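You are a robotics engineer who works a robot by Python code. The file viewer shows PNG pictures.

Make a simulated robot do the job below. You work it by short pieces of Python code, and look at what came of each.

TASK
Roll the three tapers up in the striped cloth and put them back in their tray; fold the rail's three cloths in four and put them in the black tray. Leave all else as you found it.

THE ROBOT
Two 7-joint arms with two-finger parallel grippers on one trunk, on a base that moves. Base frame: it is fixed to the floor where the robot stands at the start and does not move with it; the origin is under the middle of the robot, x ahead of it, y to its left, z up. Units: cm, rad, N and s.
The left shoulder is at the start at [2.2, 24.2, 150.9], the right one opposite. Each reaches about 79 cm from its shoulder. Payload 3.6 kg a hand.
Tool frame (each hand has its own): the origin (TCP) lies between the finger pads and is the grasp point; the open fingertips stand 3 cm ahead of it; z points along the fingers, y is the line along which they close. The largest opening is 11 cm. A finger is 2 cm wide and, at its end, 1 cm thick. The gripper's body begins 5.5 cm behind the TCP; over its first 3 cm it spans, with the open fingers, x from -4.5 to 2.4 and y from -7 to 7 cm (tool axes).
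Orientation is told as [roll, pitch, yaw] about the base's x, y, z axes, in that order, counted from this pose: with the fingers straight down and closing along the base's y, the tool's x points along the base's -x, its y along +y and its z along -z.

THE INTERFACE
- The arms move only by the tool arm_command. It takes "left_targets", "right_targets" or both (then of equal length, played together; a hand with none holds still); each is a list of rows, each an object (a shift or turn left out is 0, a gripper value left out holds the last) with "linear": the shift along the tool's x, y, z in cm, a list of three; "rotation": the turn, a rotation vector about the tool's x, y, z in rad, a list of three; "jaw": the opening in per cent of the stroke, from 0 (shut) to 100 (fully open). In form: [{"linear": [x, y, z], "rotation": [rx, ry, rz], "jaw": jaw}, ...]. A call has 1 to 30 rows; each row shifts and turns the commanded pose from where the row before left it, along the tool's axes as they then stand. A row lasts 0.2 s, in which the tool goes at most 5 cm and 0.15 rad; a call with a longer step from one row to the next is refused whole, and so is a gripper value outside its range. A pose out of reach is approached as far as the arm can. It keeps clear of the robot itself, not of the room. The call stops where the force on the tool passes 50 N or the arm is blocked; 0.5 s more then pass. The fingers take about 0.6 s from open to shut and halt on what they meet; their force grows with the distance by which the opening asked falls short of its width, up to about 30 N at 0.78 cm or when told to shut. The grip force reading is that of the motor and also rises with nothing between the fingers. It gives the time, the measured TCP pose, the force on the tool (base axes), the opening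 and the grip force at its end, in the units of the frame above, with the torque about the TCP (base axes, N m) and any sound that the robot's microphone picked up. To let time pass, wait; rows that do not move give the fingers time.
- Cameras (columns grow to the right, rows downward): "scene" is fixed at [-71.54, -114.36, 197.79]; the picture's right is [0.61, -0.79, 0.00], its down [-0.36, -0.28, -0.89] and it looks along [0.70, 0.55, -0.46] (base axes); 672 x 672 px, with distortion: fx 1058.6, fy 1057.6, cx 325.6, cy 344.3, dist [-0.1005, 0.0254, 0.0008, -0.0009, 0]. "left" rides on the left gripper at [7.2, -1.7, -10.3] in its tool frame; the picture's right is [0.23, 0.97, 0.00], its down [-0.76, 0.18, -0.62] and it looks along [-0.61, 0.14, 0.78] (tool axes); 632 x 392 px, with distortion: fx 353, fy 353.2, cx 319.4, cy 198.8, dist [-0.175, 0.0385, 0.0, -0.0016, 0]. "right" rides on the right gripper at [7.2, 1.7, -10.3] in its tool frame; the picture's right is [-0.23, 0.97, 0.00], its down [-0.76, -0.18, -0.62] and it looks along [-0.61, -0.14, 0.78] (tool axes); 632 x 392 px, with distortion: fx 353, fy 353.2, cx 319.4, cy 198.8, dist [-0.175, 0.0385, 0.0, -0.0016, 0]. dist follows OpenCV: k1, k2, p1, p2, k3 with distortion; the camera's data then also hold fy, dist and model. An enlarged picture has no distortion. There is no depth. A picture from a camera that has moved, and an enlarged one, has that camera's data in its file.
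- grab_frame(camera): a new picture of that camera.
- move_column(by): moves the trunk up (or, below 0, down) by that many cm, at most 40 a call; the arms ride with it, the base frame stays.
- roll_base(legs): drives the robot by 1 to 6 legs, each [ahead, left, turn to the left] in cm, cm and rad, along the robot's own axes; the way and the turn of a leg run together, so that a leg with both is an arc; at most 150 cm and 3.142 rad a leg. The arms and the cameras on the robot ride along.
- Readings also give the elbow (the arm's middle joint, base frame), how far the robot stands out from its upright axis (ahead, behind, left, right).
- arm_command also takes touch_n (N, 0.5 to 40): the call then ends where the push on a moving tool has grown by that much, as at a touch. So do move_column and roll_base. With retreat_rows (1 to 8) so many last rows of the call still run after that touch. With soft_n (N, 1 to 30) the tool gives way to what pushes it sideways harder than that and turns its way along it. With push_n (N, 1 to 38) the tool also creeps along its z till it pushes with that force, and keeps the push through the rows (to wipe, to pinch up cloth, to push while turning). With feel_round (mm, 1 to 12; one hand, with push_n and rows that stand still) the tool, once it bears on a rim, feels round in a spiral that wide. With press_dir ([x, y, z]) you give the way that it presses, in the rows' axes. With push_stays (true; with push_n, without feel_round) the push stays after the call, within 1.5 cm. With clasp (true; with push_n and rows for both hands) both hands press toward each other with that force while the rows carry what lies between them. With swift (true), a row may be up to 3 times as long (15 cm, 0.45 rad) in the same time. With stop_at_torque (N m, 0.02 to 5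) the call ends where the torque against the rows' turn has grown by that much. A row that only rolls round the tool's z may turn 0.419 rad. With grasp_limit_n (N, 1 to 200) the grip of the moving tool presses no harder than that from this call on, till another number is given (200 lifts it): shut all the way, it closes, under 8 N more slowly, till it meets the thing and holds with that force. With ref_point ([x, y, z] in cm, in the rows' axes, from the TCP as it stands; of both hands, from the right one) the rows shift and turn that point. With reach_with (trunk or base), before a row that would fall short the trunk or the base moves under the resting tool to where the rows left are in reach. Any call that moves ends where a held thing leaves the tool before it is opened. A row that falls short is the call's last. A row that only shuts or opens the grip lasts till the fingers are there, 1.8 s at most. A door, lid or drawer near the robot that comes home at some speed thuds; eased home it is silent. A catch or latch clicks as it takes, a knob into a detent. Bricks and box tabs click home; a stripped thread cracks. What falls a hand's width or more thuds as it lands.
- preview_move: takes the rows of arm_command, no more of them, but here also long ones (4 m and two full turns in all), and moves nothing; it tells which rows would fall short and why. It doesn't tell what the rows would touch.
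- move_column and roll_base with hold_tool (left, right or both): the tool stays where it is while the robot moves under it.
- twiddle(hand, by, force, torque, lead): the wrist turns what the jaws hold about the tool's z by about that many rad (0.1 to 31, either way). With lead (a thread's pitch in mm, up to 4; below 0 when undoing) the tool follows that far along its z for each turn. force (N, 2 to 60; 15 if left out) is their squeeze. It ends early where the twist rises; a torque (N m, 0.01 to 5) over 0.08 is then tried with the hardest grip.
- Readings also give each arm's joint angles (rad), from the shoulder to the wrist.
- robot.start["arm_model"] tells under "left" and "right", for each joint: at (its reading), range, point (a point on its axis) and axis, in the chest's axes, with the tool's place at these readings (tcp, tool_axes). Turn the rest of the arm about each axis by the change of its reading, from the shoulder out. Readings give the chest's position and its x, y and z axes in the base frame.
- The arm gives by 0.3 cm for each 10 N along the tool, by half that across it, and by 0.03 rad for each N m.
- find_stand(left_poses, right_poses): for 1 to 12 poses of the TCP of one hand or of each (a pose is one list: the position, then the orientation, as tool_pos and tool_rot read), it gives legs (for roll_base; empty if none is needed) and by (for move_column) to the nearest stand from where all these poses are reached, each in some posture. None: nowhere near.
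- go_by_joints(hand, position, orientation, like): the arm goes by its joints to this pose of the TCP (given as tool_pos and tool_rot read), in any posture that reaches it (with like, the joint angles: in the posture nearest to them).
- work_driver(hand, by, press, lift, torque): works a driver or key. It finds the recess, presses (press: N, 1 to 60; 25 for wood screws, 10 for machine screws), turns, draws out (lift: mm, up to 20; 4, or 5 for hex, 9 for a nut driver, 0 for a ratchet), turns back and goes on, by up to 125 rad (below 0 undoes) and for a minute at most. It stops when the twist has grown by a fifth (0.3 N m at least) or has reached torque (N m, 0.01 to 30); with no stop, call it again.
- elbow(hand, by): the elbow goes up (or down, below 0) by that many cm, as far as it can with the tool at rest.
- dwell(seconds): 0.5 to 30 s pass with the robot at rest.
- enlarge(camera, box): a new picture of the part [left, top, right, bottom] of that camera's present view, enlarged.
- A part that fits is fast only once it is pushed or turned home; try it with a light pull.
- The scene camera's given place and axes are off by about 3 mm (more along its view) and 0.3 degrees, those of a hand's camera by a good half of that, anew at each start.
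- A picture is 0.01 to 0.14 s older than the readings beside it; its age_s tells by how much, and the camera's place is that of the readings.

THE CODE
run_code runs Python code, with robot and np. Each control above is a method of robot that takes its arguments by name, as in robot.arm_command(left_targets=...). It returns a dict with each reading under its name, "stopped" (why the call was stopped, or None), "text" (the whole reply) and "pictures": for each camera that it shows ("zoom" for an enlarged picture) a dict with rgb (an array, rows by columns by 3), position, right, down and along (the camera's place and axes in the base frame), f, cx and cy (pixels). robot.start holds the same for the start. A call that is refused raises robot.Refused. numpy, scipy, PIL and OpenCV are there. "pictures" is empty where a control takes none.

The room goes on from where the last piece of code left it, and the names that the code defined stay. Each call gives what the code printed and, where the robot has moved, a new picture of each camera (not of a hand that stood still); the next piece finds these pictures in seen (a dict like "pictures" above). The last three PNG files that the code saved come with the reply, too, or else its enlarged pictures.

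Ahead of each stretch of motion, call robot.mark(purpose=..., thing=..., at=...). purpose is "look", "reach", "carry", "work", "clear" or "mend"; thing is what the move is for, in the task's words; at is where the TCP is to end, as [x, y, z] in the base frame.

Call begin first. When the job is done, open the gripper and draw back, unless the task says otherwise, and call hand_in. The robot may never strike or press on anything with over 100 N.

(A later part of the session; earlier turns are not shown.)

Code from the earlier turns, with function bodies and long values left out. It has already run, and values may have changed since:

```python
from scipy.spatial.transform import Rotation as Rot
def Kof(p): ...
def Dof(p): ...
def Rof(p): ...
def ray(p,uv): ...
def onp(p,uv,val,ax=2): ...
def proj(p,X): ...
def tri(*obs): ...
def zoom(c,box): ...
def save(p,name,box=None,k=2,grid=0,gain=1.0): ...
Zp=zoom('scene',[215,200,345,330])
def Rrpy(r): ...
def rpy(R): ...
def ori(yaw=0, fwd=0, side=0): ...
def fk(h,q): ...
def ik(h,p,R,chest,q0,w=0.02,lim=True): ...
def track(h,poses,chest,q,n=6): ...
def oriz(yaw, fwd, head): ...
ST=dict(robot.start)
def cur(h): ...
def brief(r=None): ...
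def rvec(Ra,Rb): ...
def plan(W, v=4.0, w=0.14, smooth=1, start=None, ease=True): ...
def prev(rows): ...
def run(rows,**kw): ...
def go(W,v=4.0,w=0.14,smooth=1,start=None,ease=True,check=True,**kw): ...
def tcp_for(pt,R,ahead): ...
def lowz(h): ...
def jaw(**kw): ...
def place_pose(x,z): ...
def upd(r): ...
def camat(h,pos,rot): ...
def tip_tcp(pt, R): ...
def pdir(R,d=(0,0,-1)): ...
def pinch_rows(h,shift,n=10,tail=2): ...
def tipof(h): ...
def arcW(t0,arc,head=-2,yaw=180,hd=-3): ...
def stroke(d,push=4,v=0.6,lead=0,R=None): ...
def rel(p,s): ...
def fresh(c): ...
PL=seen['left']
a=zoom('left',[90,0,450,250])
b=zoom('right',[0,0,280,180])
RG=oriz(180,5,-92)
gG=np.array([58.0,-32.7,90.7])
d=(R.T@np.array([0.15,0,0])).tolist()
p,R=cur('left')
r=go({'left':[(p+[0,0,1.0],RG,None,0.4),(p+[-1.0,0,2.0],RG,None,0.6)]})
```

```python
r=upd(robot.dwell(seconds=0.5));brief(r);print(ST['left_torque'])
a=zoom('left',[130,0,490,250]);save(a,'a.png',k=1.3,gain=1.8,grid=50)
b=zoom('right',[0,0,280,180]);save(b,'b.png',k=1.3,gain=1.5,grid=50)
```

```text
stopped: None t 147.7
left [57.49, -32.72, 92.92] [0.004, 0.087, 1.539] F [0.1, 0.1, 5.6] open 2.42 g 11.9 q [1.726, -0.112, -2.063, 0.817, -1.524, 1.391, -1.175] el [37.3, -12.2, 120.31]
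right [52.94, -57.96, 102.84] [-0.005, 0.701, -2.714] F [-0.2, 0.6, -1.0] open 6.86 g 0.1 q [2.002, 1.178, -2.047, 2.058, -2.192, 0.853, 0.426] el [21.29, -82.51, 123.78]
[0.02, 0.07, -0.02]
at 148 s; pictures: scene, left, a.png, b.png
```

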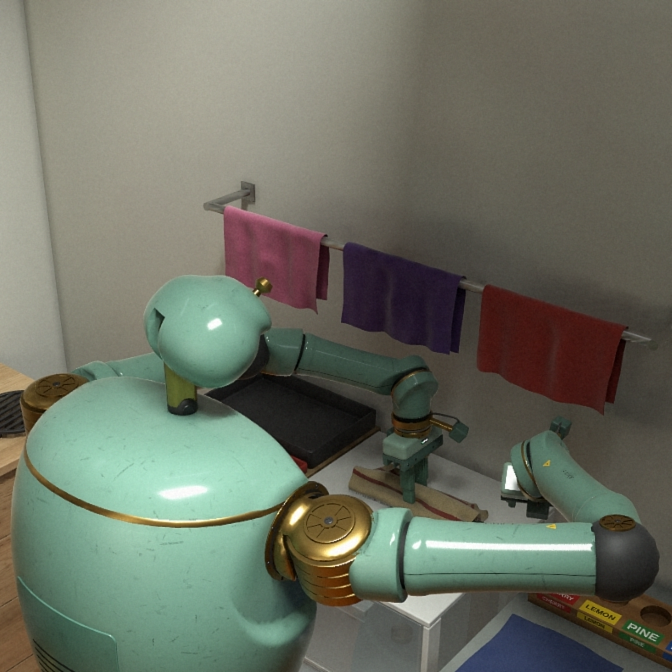

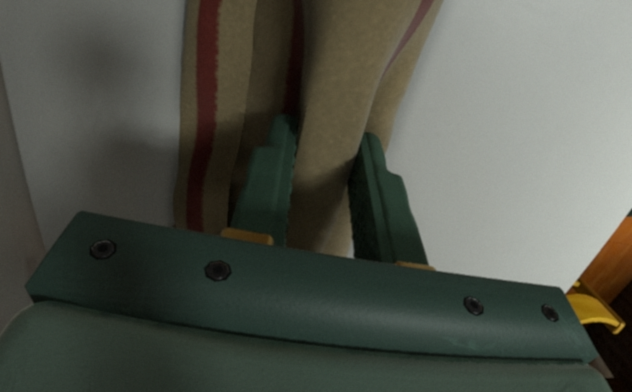

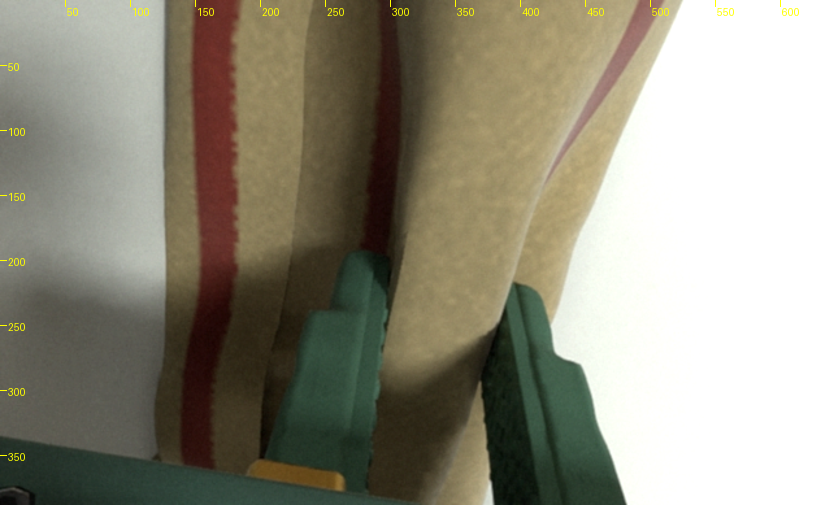

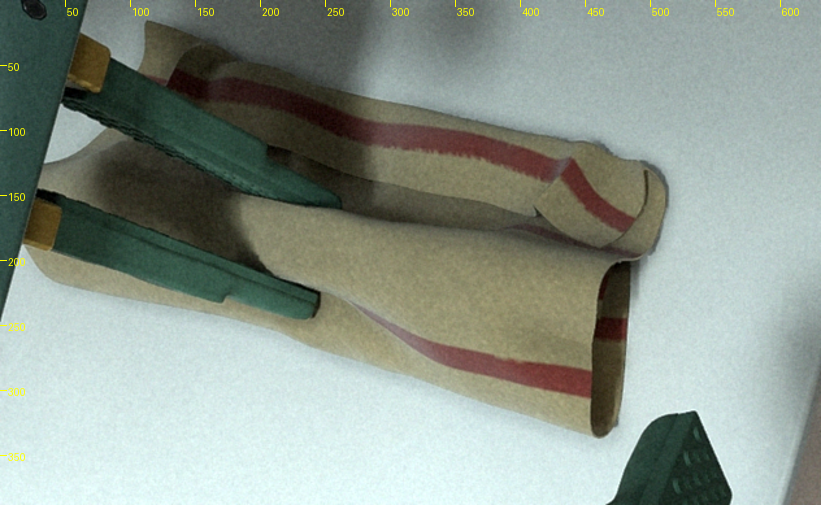

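```python
p,R=cur('left')
r=go({'left':[(p+[0,0,1.2],RG,None,0.4),(p+[-3,0,3.2],RG,None,0.9)]});brief(r)
r=upd(robot.dwell(seconds=0.5));brief(r)
c=zoom('scene',[335,430,535,590])
b=zoom('right',[0,0,280,180]);
```

```text
stopped: None t 149.8
left [54.46, -32.73, 95.92] [0.004, 0.087, 1.539] F [-0.2, -0.2, -1.4] open 2.42 g 14.3 q [1.836, -0.017, -2.042, 1.096, -1.543, 1.361, -1.002] el [37.62, -9.29, 123.7]
right [52.97, -57.97, 102.83] [-0.005, 0.701, -2.714] F [-0.3, 0.8, -0.9] open 6.86 g 0.0 q [2.002, 1.18, -2.047, 2.058, -2.192, 0.853, 0.426] el [21.29, -82.51, 123.78]
stopped: None t 150.4
left [54.5, -32.72, 95.9] [0.004, 0.089, 1.539] F [0.0, -0.4, -1.9] open 2.42 g 14.4 q [1.834, -0.017, -2.042, 1.093, -1.543, 1.363, -1.004] el [37.62, -9.29, 123.7]
right [52.99, -57.96, 102.82] [-0.005, 0.7, -2.714] F [-0.3, 0.9, -0.8] open 6.86 g 0.1 q [2.002, 1.178, -2.047, 2.058, -2.192, 0.853, 0.426] el [21.29, -82.51, 123.78]
at 150 s; pictures: scene, left, 205_zoom.png, 206_zoom.png
```

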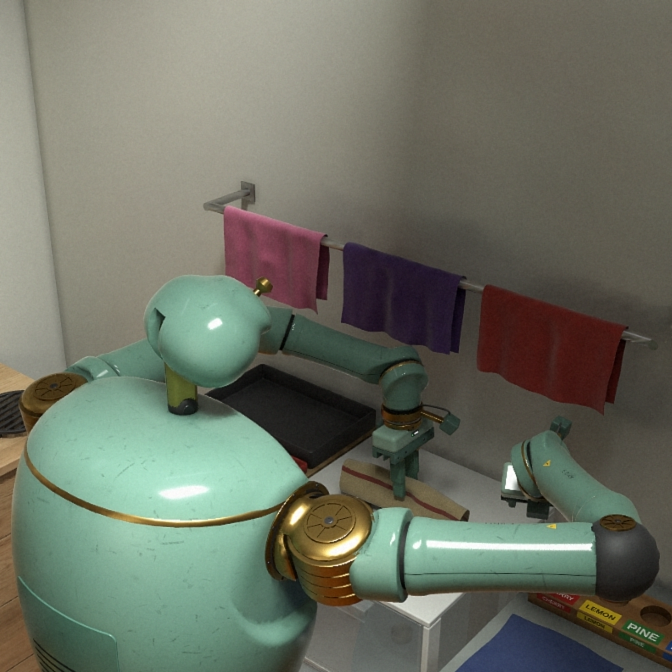

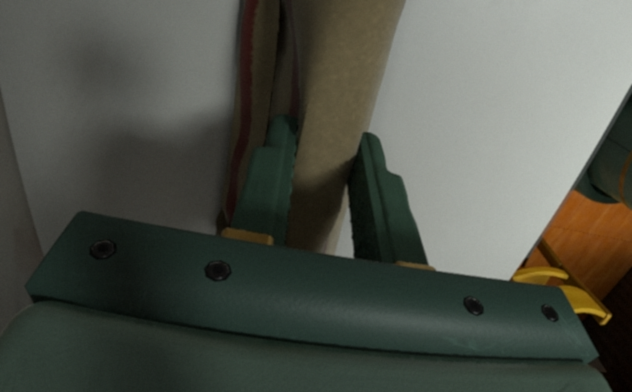

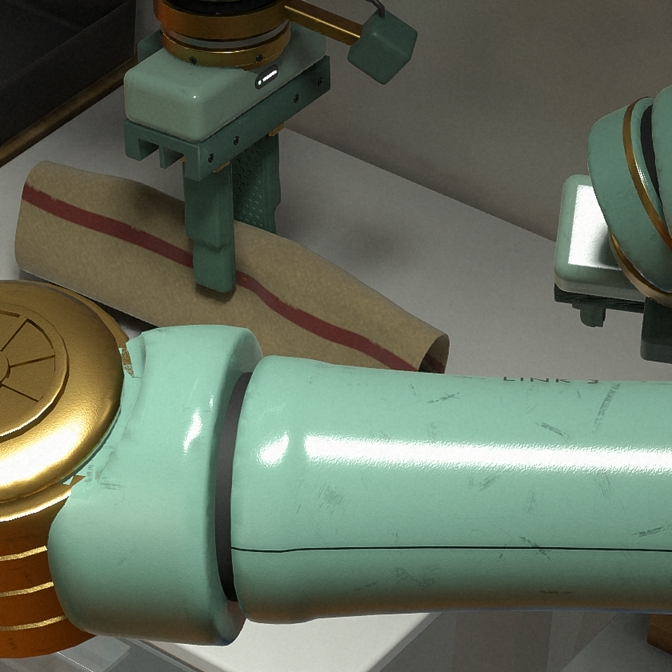

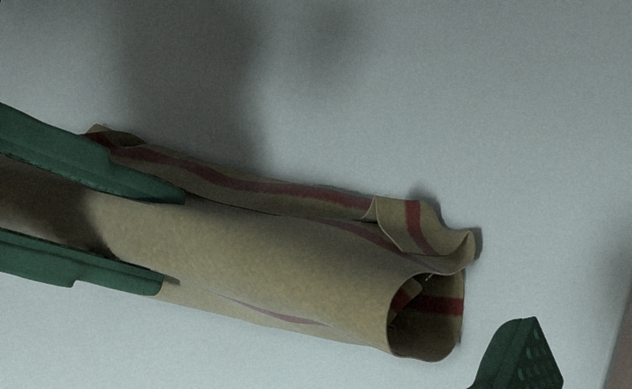

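```python
RT=oriz(180,5,-90)
robot.mark(purpose='carry',thing='roll with the tapers',at=[46,3.4,96])
r=go({'left':[((51,-32,100.5),RG,None,1.5),((48,-25,103),RG,None,2),((45.5,-2,103),RT,None,2.5),((45,3.4,102.5),RT,None,1.5)]},smooth=2);brief(r)
c=zoom('scene',[150,340,400,520])
```

```text
stopped: None t 155.3
left [45.06, 3.47, 102.42] [0.0, 0.084, 1.569] F [0.2, -0.3, -1.7] open 2.42 g 14.6 q [2.218, 1.101, -2.206, 1.878, -1.784, 1.545, -1.368] el [21.21, 20.39, 127.2]
right [52.98, -57.95, 102.82] [-0.005, 0.7, -2.714] F [-0.1, 0.9, -0.9] open 6.86 g 0.1 q [2.005, 1.18, -2.046, 2.059, -2.19, 0.855, 0.424] el [21.3, -82.5, 123.7]
at 155 s; pictures: scene, left, 210_zoom.png
```

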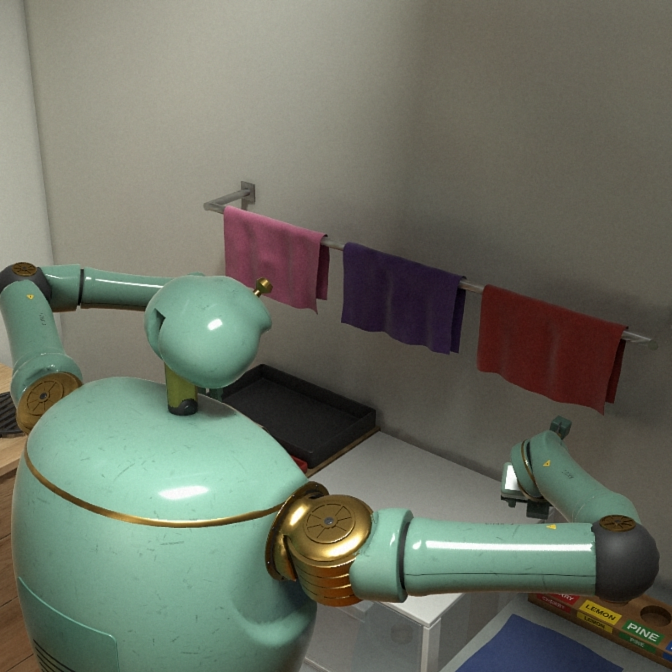

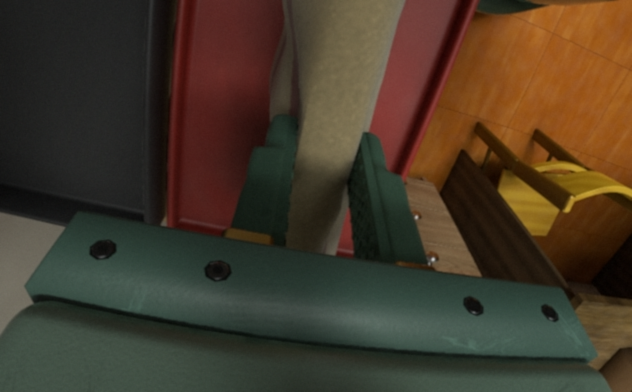

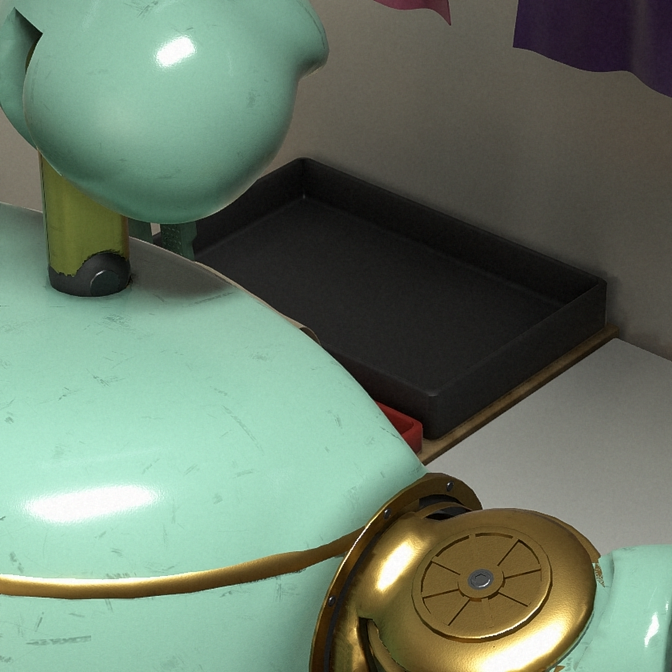

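```python
W={'right':[((54,-44,103),oriz(180,66,65),9),((54,-30,102),oriz(180,86,100),11)]}
print(prev(plan(W)))
robot.mark(purpose='look',thing='roll with the tapers',at=[54,-30,102])
r=go(W);brief(r)
b=zoom('right',[170,0,470,190]);
```

```text
every row is in reach
stopped: None t 158.6
left [45.07, 3.43, 102.43] [0.0, 0.084, 1.569] F [-0.2, -0.1, -2.0] open 2.42 g 14.2 q [2.194, 1.107, -2.175, 1.878, -1.801, 1.559, -1.372] el [21.19, 20.5, 126.9]
right [53.97, -29.92, 102.03] [0.075, 1.501, -1.321] F [2.9, 1.1, -2.3] open 10.78 g 0.1 q [1.201, 0.422, -1.251, 1.155, -0.819, 1.234, -1.986] el [33.49, -64.79, 107.38]
at 159 s; pictures: scene, right, 215_zoom.png
```

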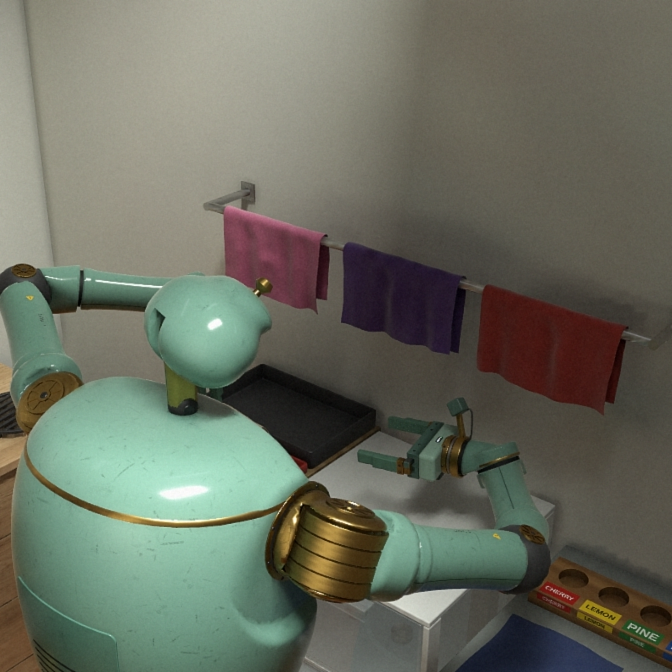

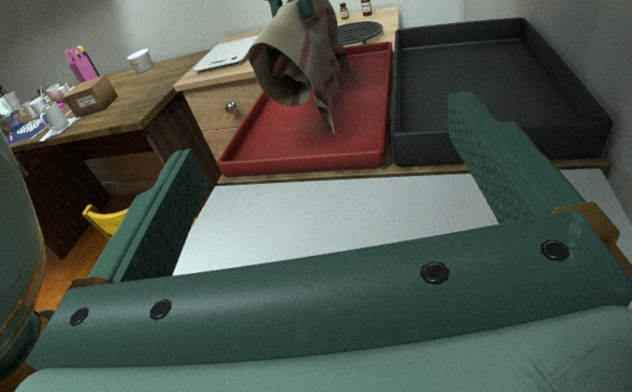

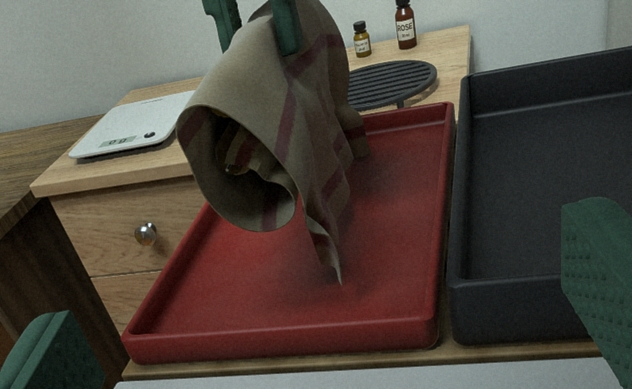

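```python
for nm,uv in [('top',(198,105)),('left',(178,130)),('bottom',(262,233)),('right',(297,200)),('tail',(342,287))]: print(nm,onp(b,uv,-9.2,1))
for nm,uv in [('near-right',(122,337)),('far-right',(436,322)),('far-left',(451,103))]: print(nm,onp(b,uv,90.3))
for nm,uv in [('black near-right',(450,285)),('black near-left',(462,76))]: print(nm,onp(b,uv,91.8))
PL=fresh('left')
for uv in [(168,228),(181,2),(478,2),(405,178),(215,232)]: print(onp(PL,uv,90.3))
b2=zoom('right',[235,0,365,140]);save(b2,'b.png',k=1.3,gain=2.2)
```

```text
top [ 44.88  -9.2  101.37]
left [ 43.49  -9.2  100.44]
bottom [46.03 -9.2  94.57]
right [48.34 -9.2  96.1 ]
tail [49.59 -9.2  90.73]
near-right [ 36.56 -11.32  90.3 ]
far-right [ 54.73 -12.59  90.3 ]
far-left [55.33 16.68 90.3 ]
black near-right [ 55.53 -11.71  91.8 ]
black near-left [56.32 17.93 91.8 ]
[54.85 17.64 90.3 ]
[54.28 -0.15 90.3 ]
[36.56 -4.34 90.3 ]
[36.93  8.78 90.3 ]
[50.81 17.17 90.3 ]
at 159 s; pictures: b.png
```

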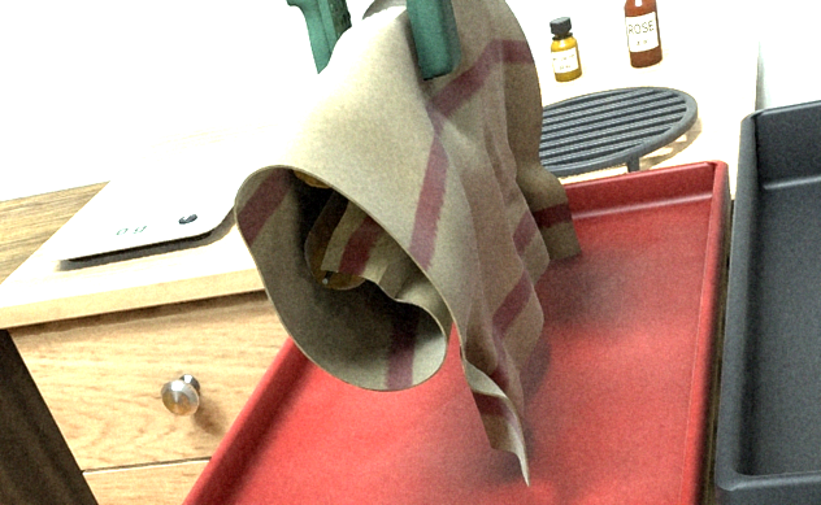

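```python
robot.mark(purpose='carry',thing='roll with the tapers',at=[47.5,3,94])
r=go({'left':[((40.3,3.1,101.8),RT,None,1.5),((40.6,3.0,99.6),RT,None,1.0),((43,3.0,98.2),RT,None,0.9),((47.3,3.0,97.2),RT,None,0.9)]});brief(r)
b2=zoom('right',[215,0,405,180]);save(b2,'b.png',k=1.3,gain=2.0)
```

```text
stopped: None t 162.1
left [47.26, 3.0, 97.25] [-0.005, 0.091, 1.567] F [-0.2, -0.3, -1.4] open 2.42 g 14.7 q [1.988, 1.051, -2.101, 1.78, -1.824, 1.436, -1.34] el [23.59, 19.49, 124.41]
right [54.0, -29.95, 102.06] [0.039, 1.503, -1.36] F [2.7, 1.6, -1.8] open 10.78 g 0.0 q [1.199, 0.421, -1.251, 1.152, -0.819, 1.236, -1.986] el [33.49, -64.79, 107.38]
at 162 s; pictures: scene, left, b.png
```

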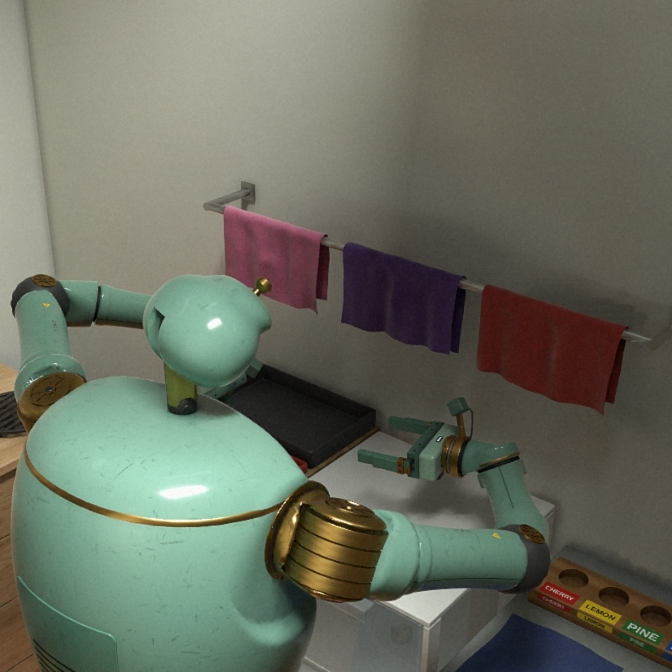

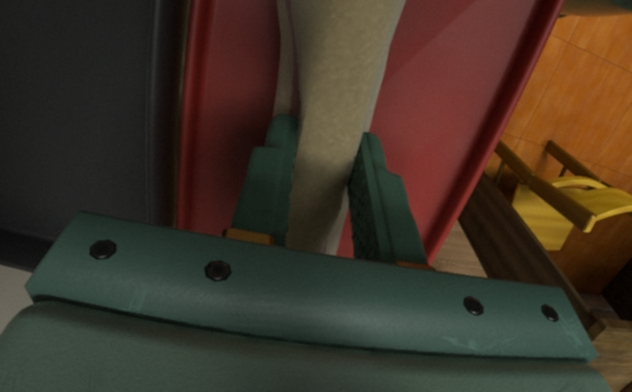

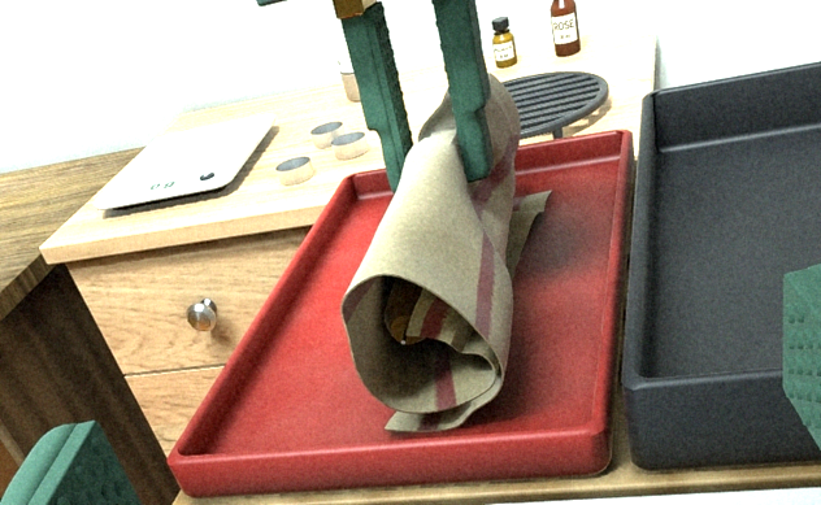

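```python
b3=zoom('right',[290,20,400,160]);save(b3,'b.png',k=1.6,gain=1.8)
a=zoom('left',[200,0,440,260]);save(a,'a.png',k=1.3,gain=2.0)
print(onp(b2,(552/1.3,192/1.3),88.6),onp(b2,(520/1.3,255/1.3),88.4),onp(b2,(386/1.3,428/1.3),88.4))
```

```text
[50.8  13.94 88.6 ] [49.5   6.83 88.4 ] [44.92 -7.9  88.4 ]
at 162 s; pictures: b.png, a.png
```

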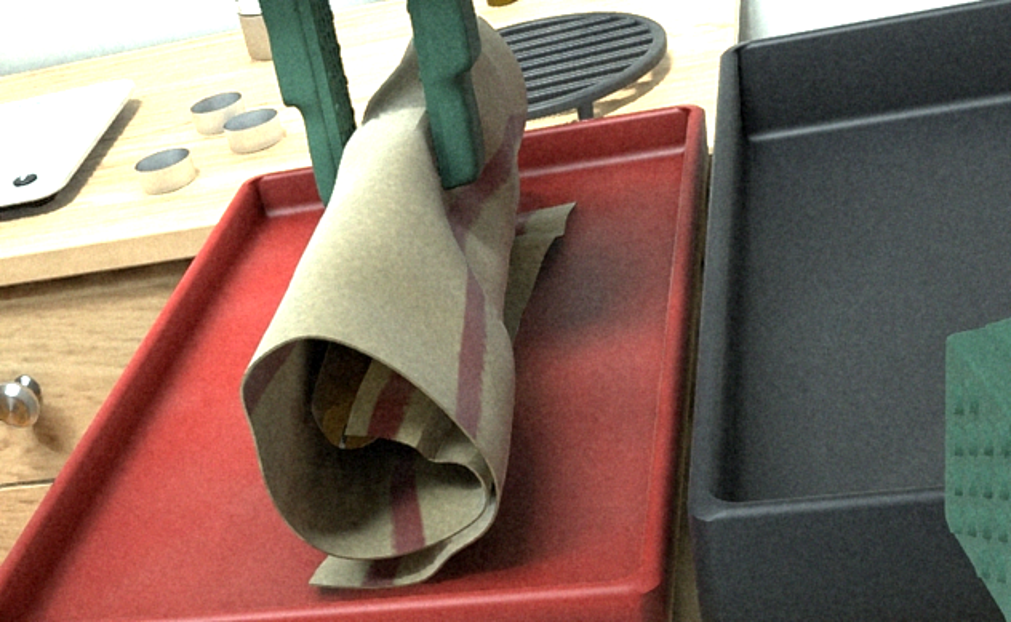

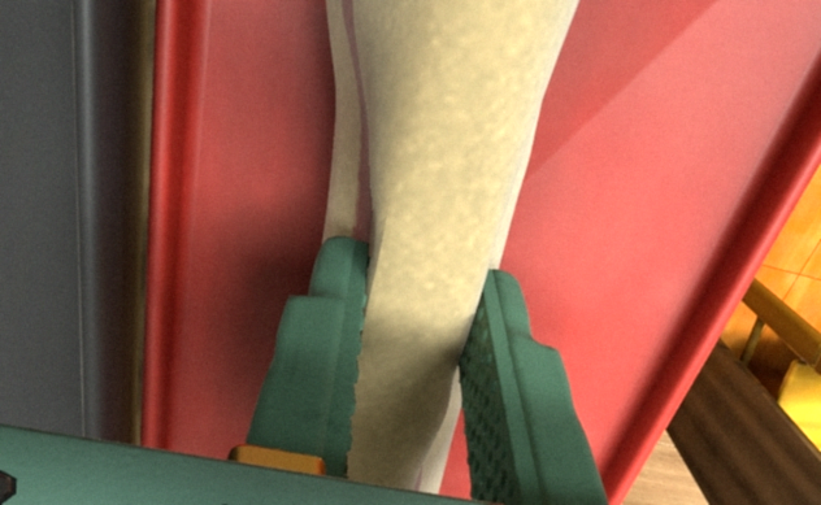

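```python
r=go({'left':[((48.2,3,96.2),RT),((48.9,3,94.8),RT),((49.0,3,93.3),RT)]},v=0.35,ease=False,touch_n=3.5);brief(r)
b3=zoom('right',[290,20,400,160]);save(b3,'b.png',k=1.6,gain=1.8)
```

```text
stopped: stopped in row 13 (left hand): the force on the tool changed by as much as was asked; the commanded pose now lies on the row's line, as far along as the tool got t 165.5
left [48.94, 3.01, 93.67] [0.0, 0.087, 1.572] F [0.1, 0.2, 0.4] open 2.42 g 14.7 q [1.881, 0.986, -2.089, 1.672, -1.808, 1.356, -1.344] el [25.5, 18.31, 122.91]
right [53.98, -29.96, 102.07] [0.04, 1.503, -1.358] F [2.2, 2.0, -1.9] open 10.78 g 0.1 q [1.199, 0.421, -1.251, 1.152, -0.819, 1.236, -1.986] el [33.49, -64.79, 107.38]
at 166 s; pictures: scene, left, b.png
```

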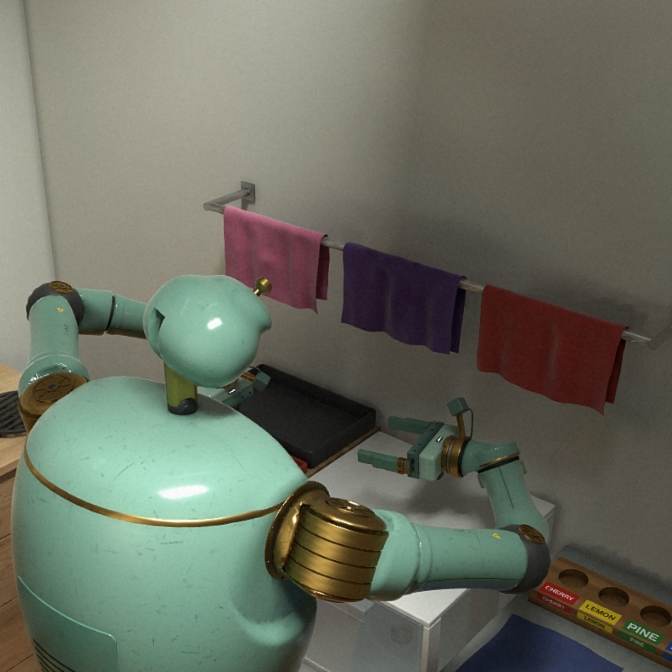

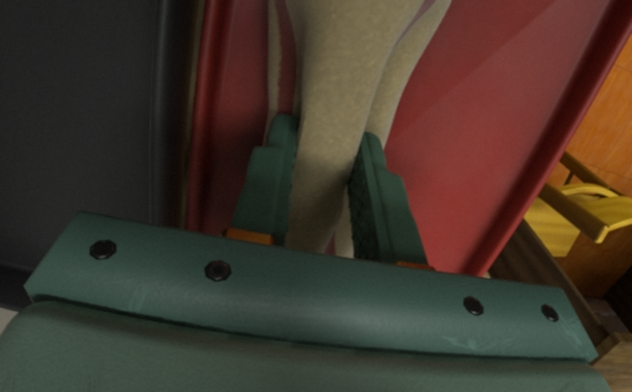

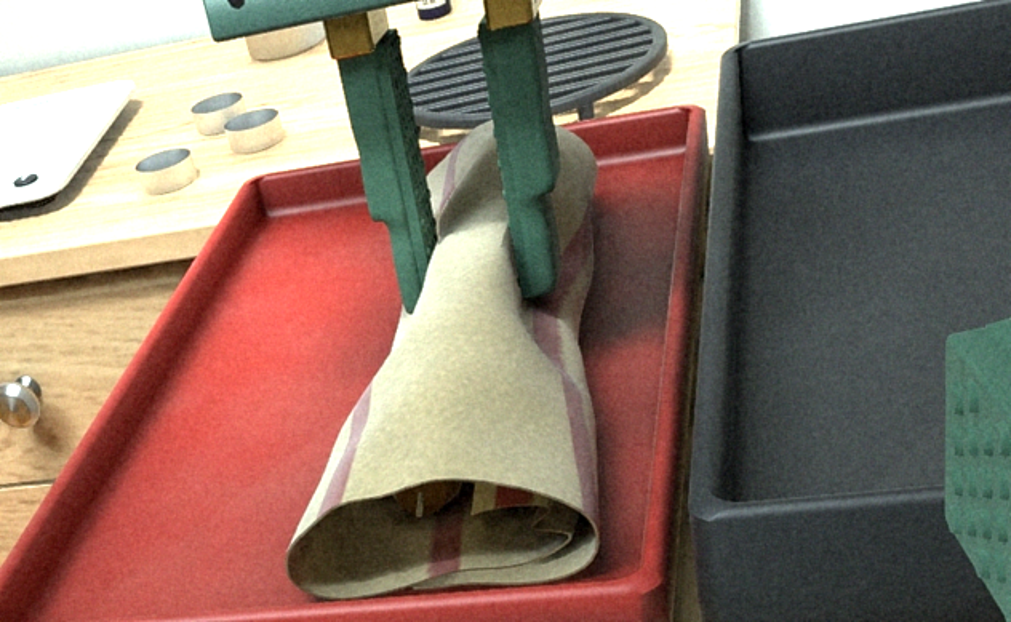

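```python
p,R=cur('left')
robot.mark(purpose='clear',thing='roll with the tapers',at=[47,0,104])
r=go({'left':[(p,RT,2.3,0.1),(p+[0,0,0.1],RT,3.0,0.05),(p+[0,0,0.6],RT,4.4,0.25),(p+[0,0,4],RT,5,1.5),((47,1,104),oriz(180,12,-85),5,3)]},ease=False,smooth=0);brief(r)
b3=zoom('right',[290,20,400,160]);save(b3,'b.png',k=1.6,gain=1.8)
```

```text
stopped: None t 172.7
left [47.11, 1.05, 103.95] [0.0, 0.209, 1.663] F [0.2, 0.0, -0.2] open 4.83 g 0.1 q [2.07, 1.093, -1.993, 1.805, -1.726, 1.555, -1.309] el [22.19, 20.2, 125.8]
right [54.0, -29.93, 102.05] [0.035, 1.503, -1.363] F [2.0, 1.8, -2.0] open 10.78 g 0.0 q [1.199, 0.421, -1.251, 1.152, -0.819, 1.236, -1.986] el [33.49, -64.79, 107.38]
at 173 s; pictures: scene, left, b.png
```

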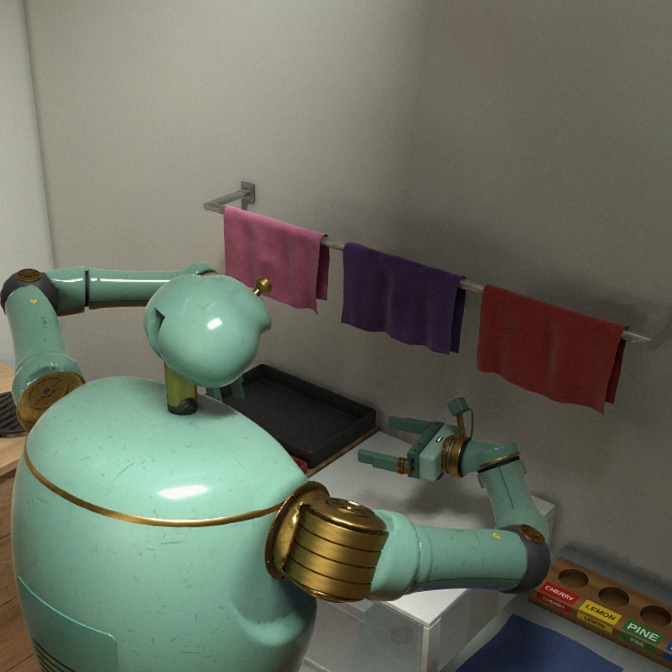

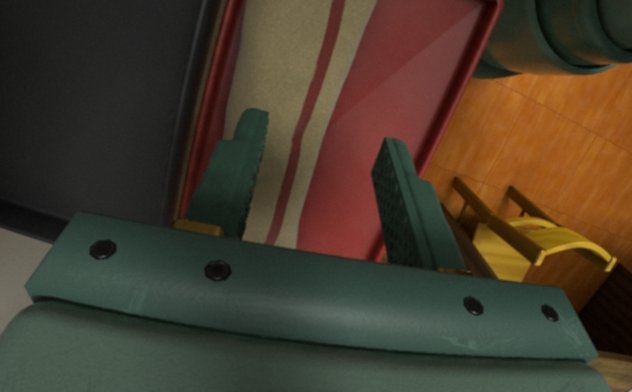

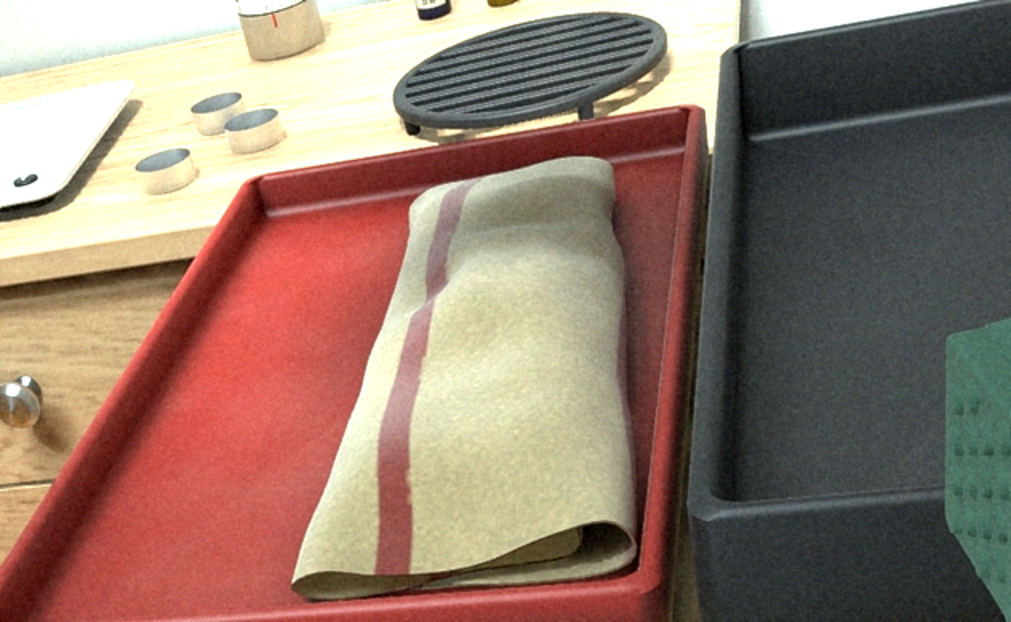

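```python
Ca=np.array(ST['chest axes']).T;u_,_,vt_=np.linalg.svd(Ca);Ca=u_@vt_
print(ST['chest position'],ST['robot x, y, heading'])
def trk(h,poses,chest,q,C=Ca,n=8):
    P,R,_=fk(h,q);P=C@P+chest;R=C@R
    for p,Rn in poses:
        rv=rvec(R,Rn)
        for t in np.linspace(0,1,n+1)[1:]:
            q,e,el=ik(h,C.T@(P+(np.array(p)-P)*t-chest),C.T@R@Rot.from_rotvec(rv*t).as_matrix(),np.zeros(3),q,w=0.1,lim=False)
        P,R=np.array(p,float),Rn
        print(h,P,'q',q,'err %.2f'%e,'elbow',C@el+chest)
    return q
cp=np.array(ST['chest position'])
for t in (35,50):
    print('tilt',t)
    Rl,Rr=ori(270,t),ori(90,t);z=Rl[:,2];c0=np.array([65.3,-26,129.2])-z*2.2
    WL=[((48,-8,120),ori(180,t)),(c0-z*10+[0,7,0],Rl),(c0+[0,7,0],Rl)]
    WR=[((51,-33,120),oriz(180,65,45)),(c0-z*10-[0,7,0],Rr),(c0-[0,7,0],Rr)]
    trk('left',WL,cp,np.array(ST['left_joint angles']));trk('right',WR,cp,np.array(ST['right_joint angles']))
    print(prev(plan({'left':WL,'right':WR})))
```

```text
[4.82, -30.62, 121.04] [0.2, -30.88, 0.014]
tilt 35
left [ 48.  -8. 120.] q [ 2.3   0.94 -1.75  2.14 -2.19  1.69  0.68] err 0.00 elbow [ 23.58  17.35 132.02]
left [ 58.3  -19.   139.19] q [ 2.38  0.27 -1.55  1.07 -2.19  2.01  1.7 ] err 0.00 elbow [ 30.33  -0.6  140.32]
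left [ 64.04 -19.   131.  ] q [ 2.19  0.27 -1.54  1.06 -2.24  1.83  1.78] err 0.00 elbow [ 33.64  -0.72 135.42]
right [ 51. -33. 120.] q [ 1.76  0.72 -1.39  2.14 -2.49  1.02  0.63] err 0.00 elbow [ 32.4  -72.96 123.03]
right [ 58.3  -33.   139.19] q [ 2.28  0.01 -1.29  0.85 -2.56  2.19  1.62] err 0.00 elbow [ 32.67 -51.96 138.58]
right [ 64.04 -33.   131.  ] q [ 2.08  0.   -1.27  0.84 -2.61  2.01  1.71] err 0.00 elbow [ 35.61 -51.82 133.27]
every row is in reach
tilt 50
left [ 48.  -8. 120.] q [ 2.23  1.02 -1.72  2.32 -2.5   1.64  0.86] err 0.00 elbow [ 22.68  18.79 130.05]
left [ 55.95 -19.   137.04] q [ 2.24  0.45 -1.37  1.56 -2.51  1.97  1.99] err 0.00 elbow [ 31.15   4.9  136.52]
left [ 63.61 -19.   130.61] q [ 2.06  0.4  -1.39  1.41 -2.57  1.76  2.01] err 0.00 elbow [ 34.19   3.29 131.86]
right [ 51. -33. 120.] q [ 1.76  0.72 -1.39  2.14 -2.49  1.02  0.63] err 0.00 elbow [ 32.4  -72.96 123.03]
right [ 55.95 -33.   137.04] q [ 2.14  0.18 -1.2   1.4  -2.83  2.2   1.9 ] err 0.00 elbow [ 34.83 -57.32 134.99]
right [ 63.61 -33.   130.61] q [ 1.96  0.13 -1.21  1.24 -2.86  1.95  1.93] err 0.00 elbow [ 36.95 -55.93 129.95]
every row is in reach
at 173 s; pictures: scene
```

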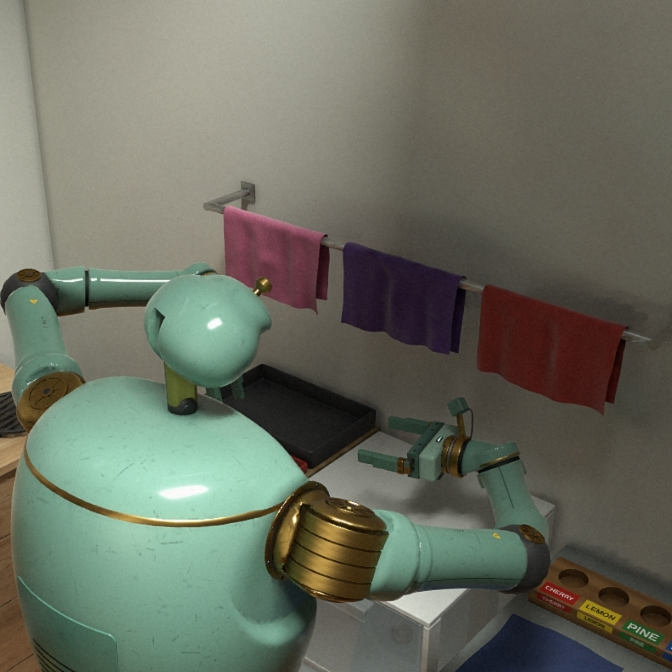

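```python
t=50;Rl,Rr=ori(270,t),ori(90,t);z=Rl[:,2];c0=np.array([65.3,-26,129.2])-z*2.2
WL=[((47,-7,120),ori(185,35),5),(c0-z*10+[0,7,0],Rl,4.6)]
WR=[((50,-33,120),oriz(180,65,45),6),(c0-z*10-[0,7,0],Rr,4.6)]
robot.mark(purpose='reach',thing='pink cloth',at=[63.6,12,130.6])
r=go({'left':WL,'right':WR},v=4.5);brief(r)
r=upd(robot.roll_base(legs=[[0,30.5,-0.014]]));brief(r);print(ST['robot x, y, heading'])
```

```text
stopped: None t 178.7
left [55.86, -19.05, 137.09] [0.874, 0.0, -1.572] F [-0.4, 0.3, 0.6] open 4.51 g 0.0 q [2.334, 0.466, -1.494, 1.567, -2.37, 1.855, 2.073] el [29.71, 5.19, 138.29]
right [55.93, -33.0, 137.09] [-0.871, -0.002, 1.571] F [-0.6, 1.0, 0.1] open 4.62 g 0.2 q [2.691, 0.154, -2.021, 1.398, 2.171, -1.393, 0.009] el [25.09, -56.81, 146.31]
stopped: None t 181.4
left [56.0, 9.79, 137.05] [0.876, 0.0, -1.587] F [-0.5, 0.3, 0.7] open 4.51 g 0.0 q [2.332, 0.464, -1.494, 1.569, -2.372, 1.855, 2.075] el [30.29, 34.4, 138.29]
right [55.86, -4.14, 137.13] [-0.873, 0.0, 1.557] F [-0.5, 1.1, -0.5] open 4.62 g 0.0 q [2.693, 0.155, -2.021, 1.401, 2.169, -1.391, 0.009] el [24.69, -27.51, 146.29]
[-0.06, -1.22, -0.007]
at 181 s; pictures: scene, right, left
```

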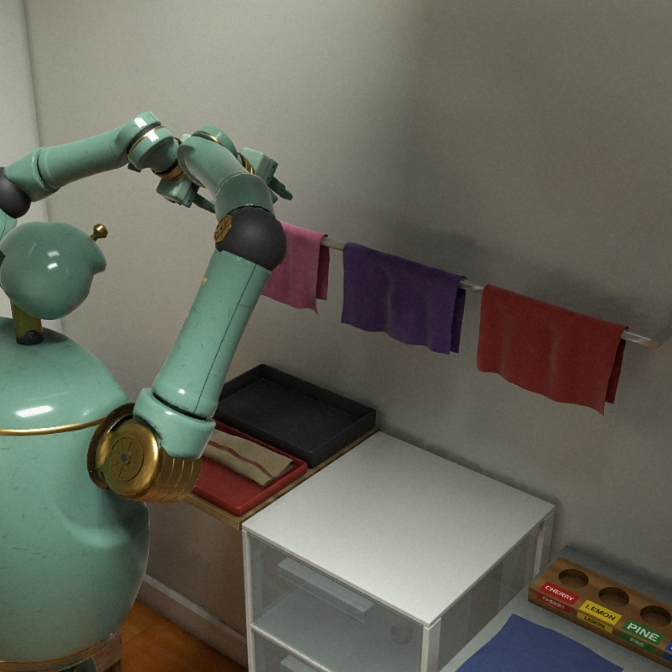

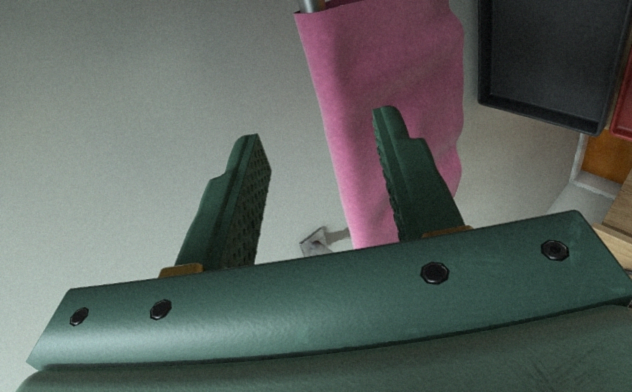

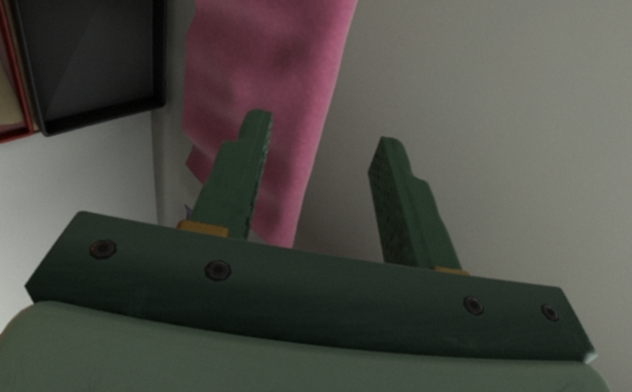

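```python
A1=dict(seen)
b=zoom('right',[270,0,370,62]);c=zoom('scene',[305,222,355,272]);a=zoom('left',[150,120,330,260])
```

```text
at 181 s; pictures: 240_zoom.png, 241_zoom.png, 242_zoom.png
```

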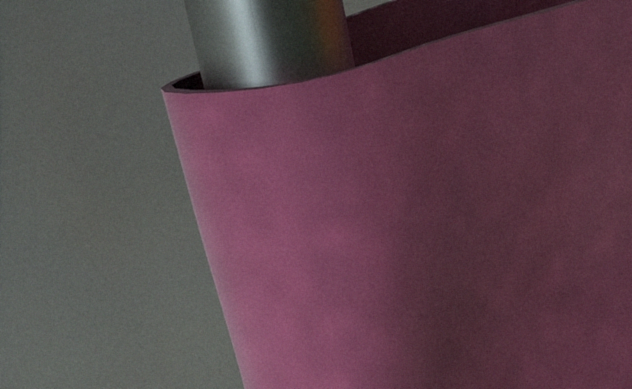

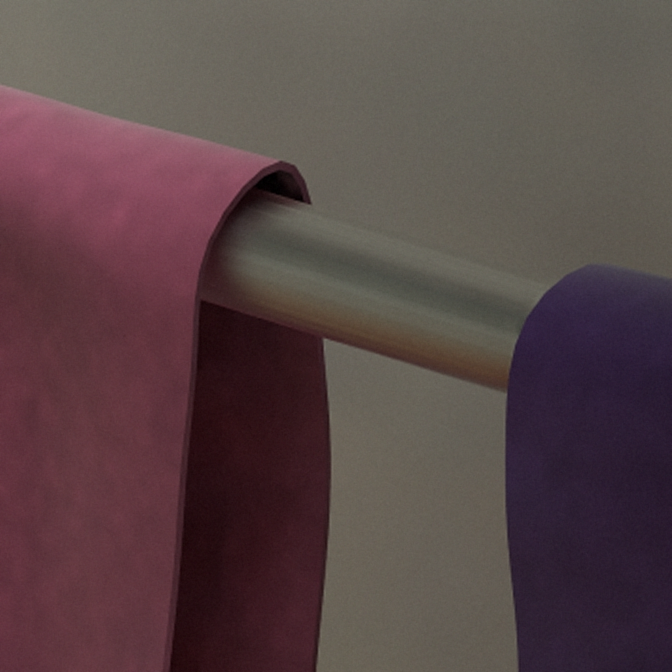

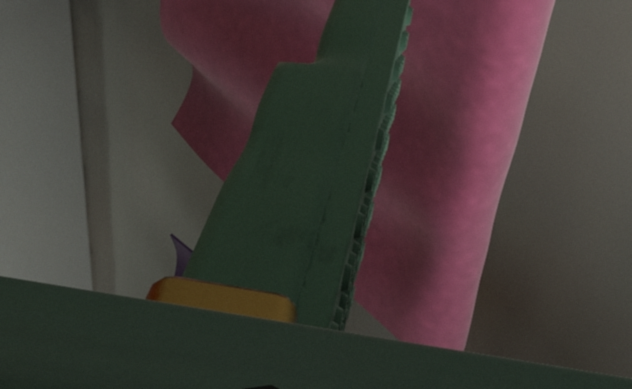

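```python
X,e=tri((b,(277,62)),(c,(258,255)));print('rail at edge',X,e)
o,d=ray(b,(196,52));o2,d2=ray(b,(347,20));print('dia (right cam)',np.linalg.norm(np.cross(X-o,d)),np.linalg.norm(np.cross(X-o2,d2)))
def sil(P,uv1,uv2):
    o,d1=ray(P,uv1);_,d2=ray(P,uv2);n=np.cross(d1,d2);n/=np.linalg.norm(n);return o,n
pl_=[sil(b,(187,2),(203,88)),sil(b,(344,2),(355,64)),sil(c,(265,193),(535,292)),sil(c,(203,300),(503,390))]
for o,n in pl_: print(n,(X-o)@n)
print('apex',*tri((b,(163,91)),(c,(288,163))))
print('front corner',*tri((a,(171,124)),(Zp,(529,591))))
print('tray near-left',onp(A1['right'],(598,135),91.8),'far-left',onp(A1['right'],(479,103),91.8),'near-right',onp(A1['left'],(45,135),91.8),'far-right',onp(A1['left'],(165,105),91.8))
for P,u1,u2 in [(A1['right'],(297,20),(353,247)),(A1['left'],(357,2),(293,246))]:
    o,n=sil(P,u1,u2);print('ridge sil',n,[(np.array([X[0],y,X[2]])-o)@n for y in(-2,12)])
```

```text
rail at edge [ 64.39  -8.22 129.48] [0.22, 0.22]
dia (right cam) 0.5949326639478992 0.9807626177780724
[ 0.58 -0.06  0.81] -0.5649080436296617
[ 0.63 -0.03  0.77] 0.9716760981045444
[-0.48  0.06 -0.88] 0.99575984856764
[-0.46  0.01 -0.89] -0.5610746957808715
apex [ 64.97  -8.26 130.55] [0.25, 0.25]
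front corner [ 64.96  -6.34 114.66] [0.05, 0.05]
tray near-left [55.67 16.84 91.8 ] far-left [74.87 16.31 91.8 ] near-right [ 56.27 -11.46  91.8 ] far-right [ 75.7  -11.89  91.8 ]
ridge sil [ 0.56 -0.01  0.83] [np.float64(-0.941230032272225), np.float64(-1.1081692302708426)]
ridge sil [-0.54  0.   -0.84] [np.float64(1.5065749388215313), np.float64(1.562962084772602)]
at 181 s; pictures: none, as the robot has not moved
```

```python
print([onp(a,uv,-8.1,1) for uv in[(398,340),(357,300)]])
tz=Rl[:,2];tn=np.array([np.cos(np.radians(50)),0,np.sin(np.radians(50))])
railR=np.array([64.85,-2.7,128.9]);railL=np.array([64.85,10.9,128.9])+tn*0.55
r=go({'left':[(railL-tz*5,Rl)],'right':[(railR-tz*5,Rr)]},v=2.5);brief(r)
b2=zoom('right',[265,0,385,75]);a2=zoom('left',[200,60,400,260])
```

```text
[array([ 65.36,  -8.1 , 127.69]), array([ 65.54,  -8.1 , 125.29])]
stopped: None t 182.7
left [61.37, 10.86, 132.52] [0.872, 0.002, -1.569] F [-0.5, 0.1, 0.4] open 4.51 g 0.0 q [2.201, 0.454, -1.517, 1.487, -2.428, 1.731, 2.089] el [32.49, 34.11, 135.09]
right [60.97, -2.71, 132.1] [-0.873, 0.0, 1.565] F [-1.1, 1.0, 0.0] open 4.62 g 0.0 q [2.534, 0.087, -2.046, 1.293, 2.035, -1.297, -0.017] el [28.6, -25.49, 143.21]
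at 183 s; pictures: scene, right, left, 245_zoom.png, 246_zoom.png
```

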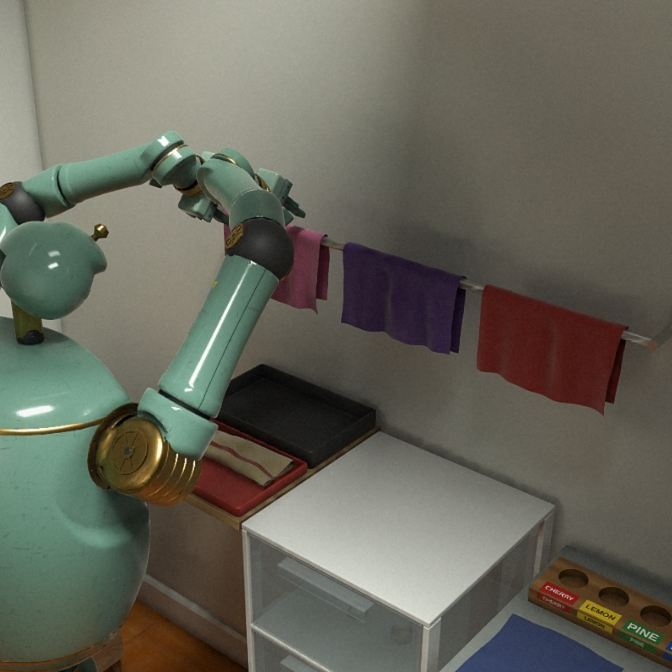

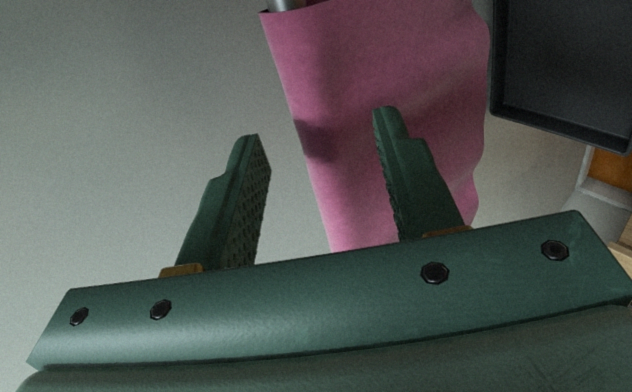

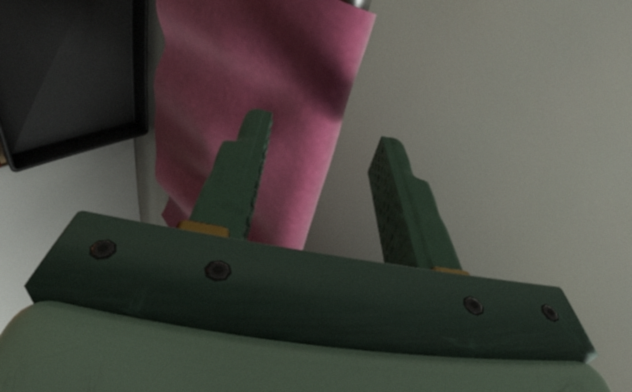

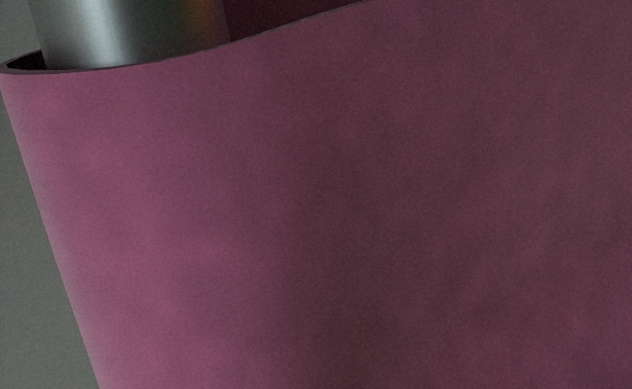

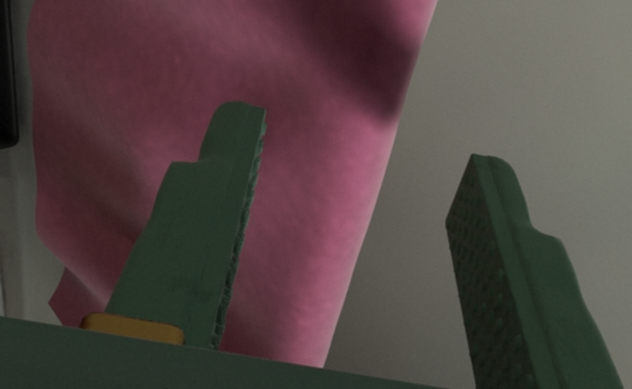

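```python
def tang(P,uv):
    o,d=ray(P,uv);d2=d[[0,2]]/np.linalg.norm(d[[0,2]]);return o[[0,2]],np.array([-d2[1],d2[0]])
def fitrail(obs,r=None):
    A=[];B=[]
    for P,uv,sg in obs:
        o,n=tang(P,uv)
        if r is None: A.append([n[0],n[1],sg]);B.append(o@n)
        else: A.append([n[0],n[1]]);B.append(o@n-sg*r)
    x=np.linalg.lstsq(np.array(A),np.array(B),rcond=None)[0];return x,np.array(A)@x-B
obs=[(b,(195,45),1),(b,(349,32),-1),(b2,(36,25),1),(b2,(226,20),-1)]
print(fitrail(obs),fitrail(obs,0.8),fitrail(obs[2:],0.8))
a3=zoom('left',[300,0,400,62])
print('apex',*tri((b,(163,91)),(seen['right'],(259.5,13.5))))
```

```text
(array([ 63.89, 129.6 ,   0.73]), array([-0.01,  0.01,  0.01, -0.01])) (array([ 64.73, 129.  ]), array([ 0.06,  0.01, -0.01, -0.06])) (array([ 65.21, 128.73]), array([0., 0.]))
apex [ 65.27  -8.08 130.07] [0.06, 0.06]
at 183 s; pictures: 248_zoom.png
```

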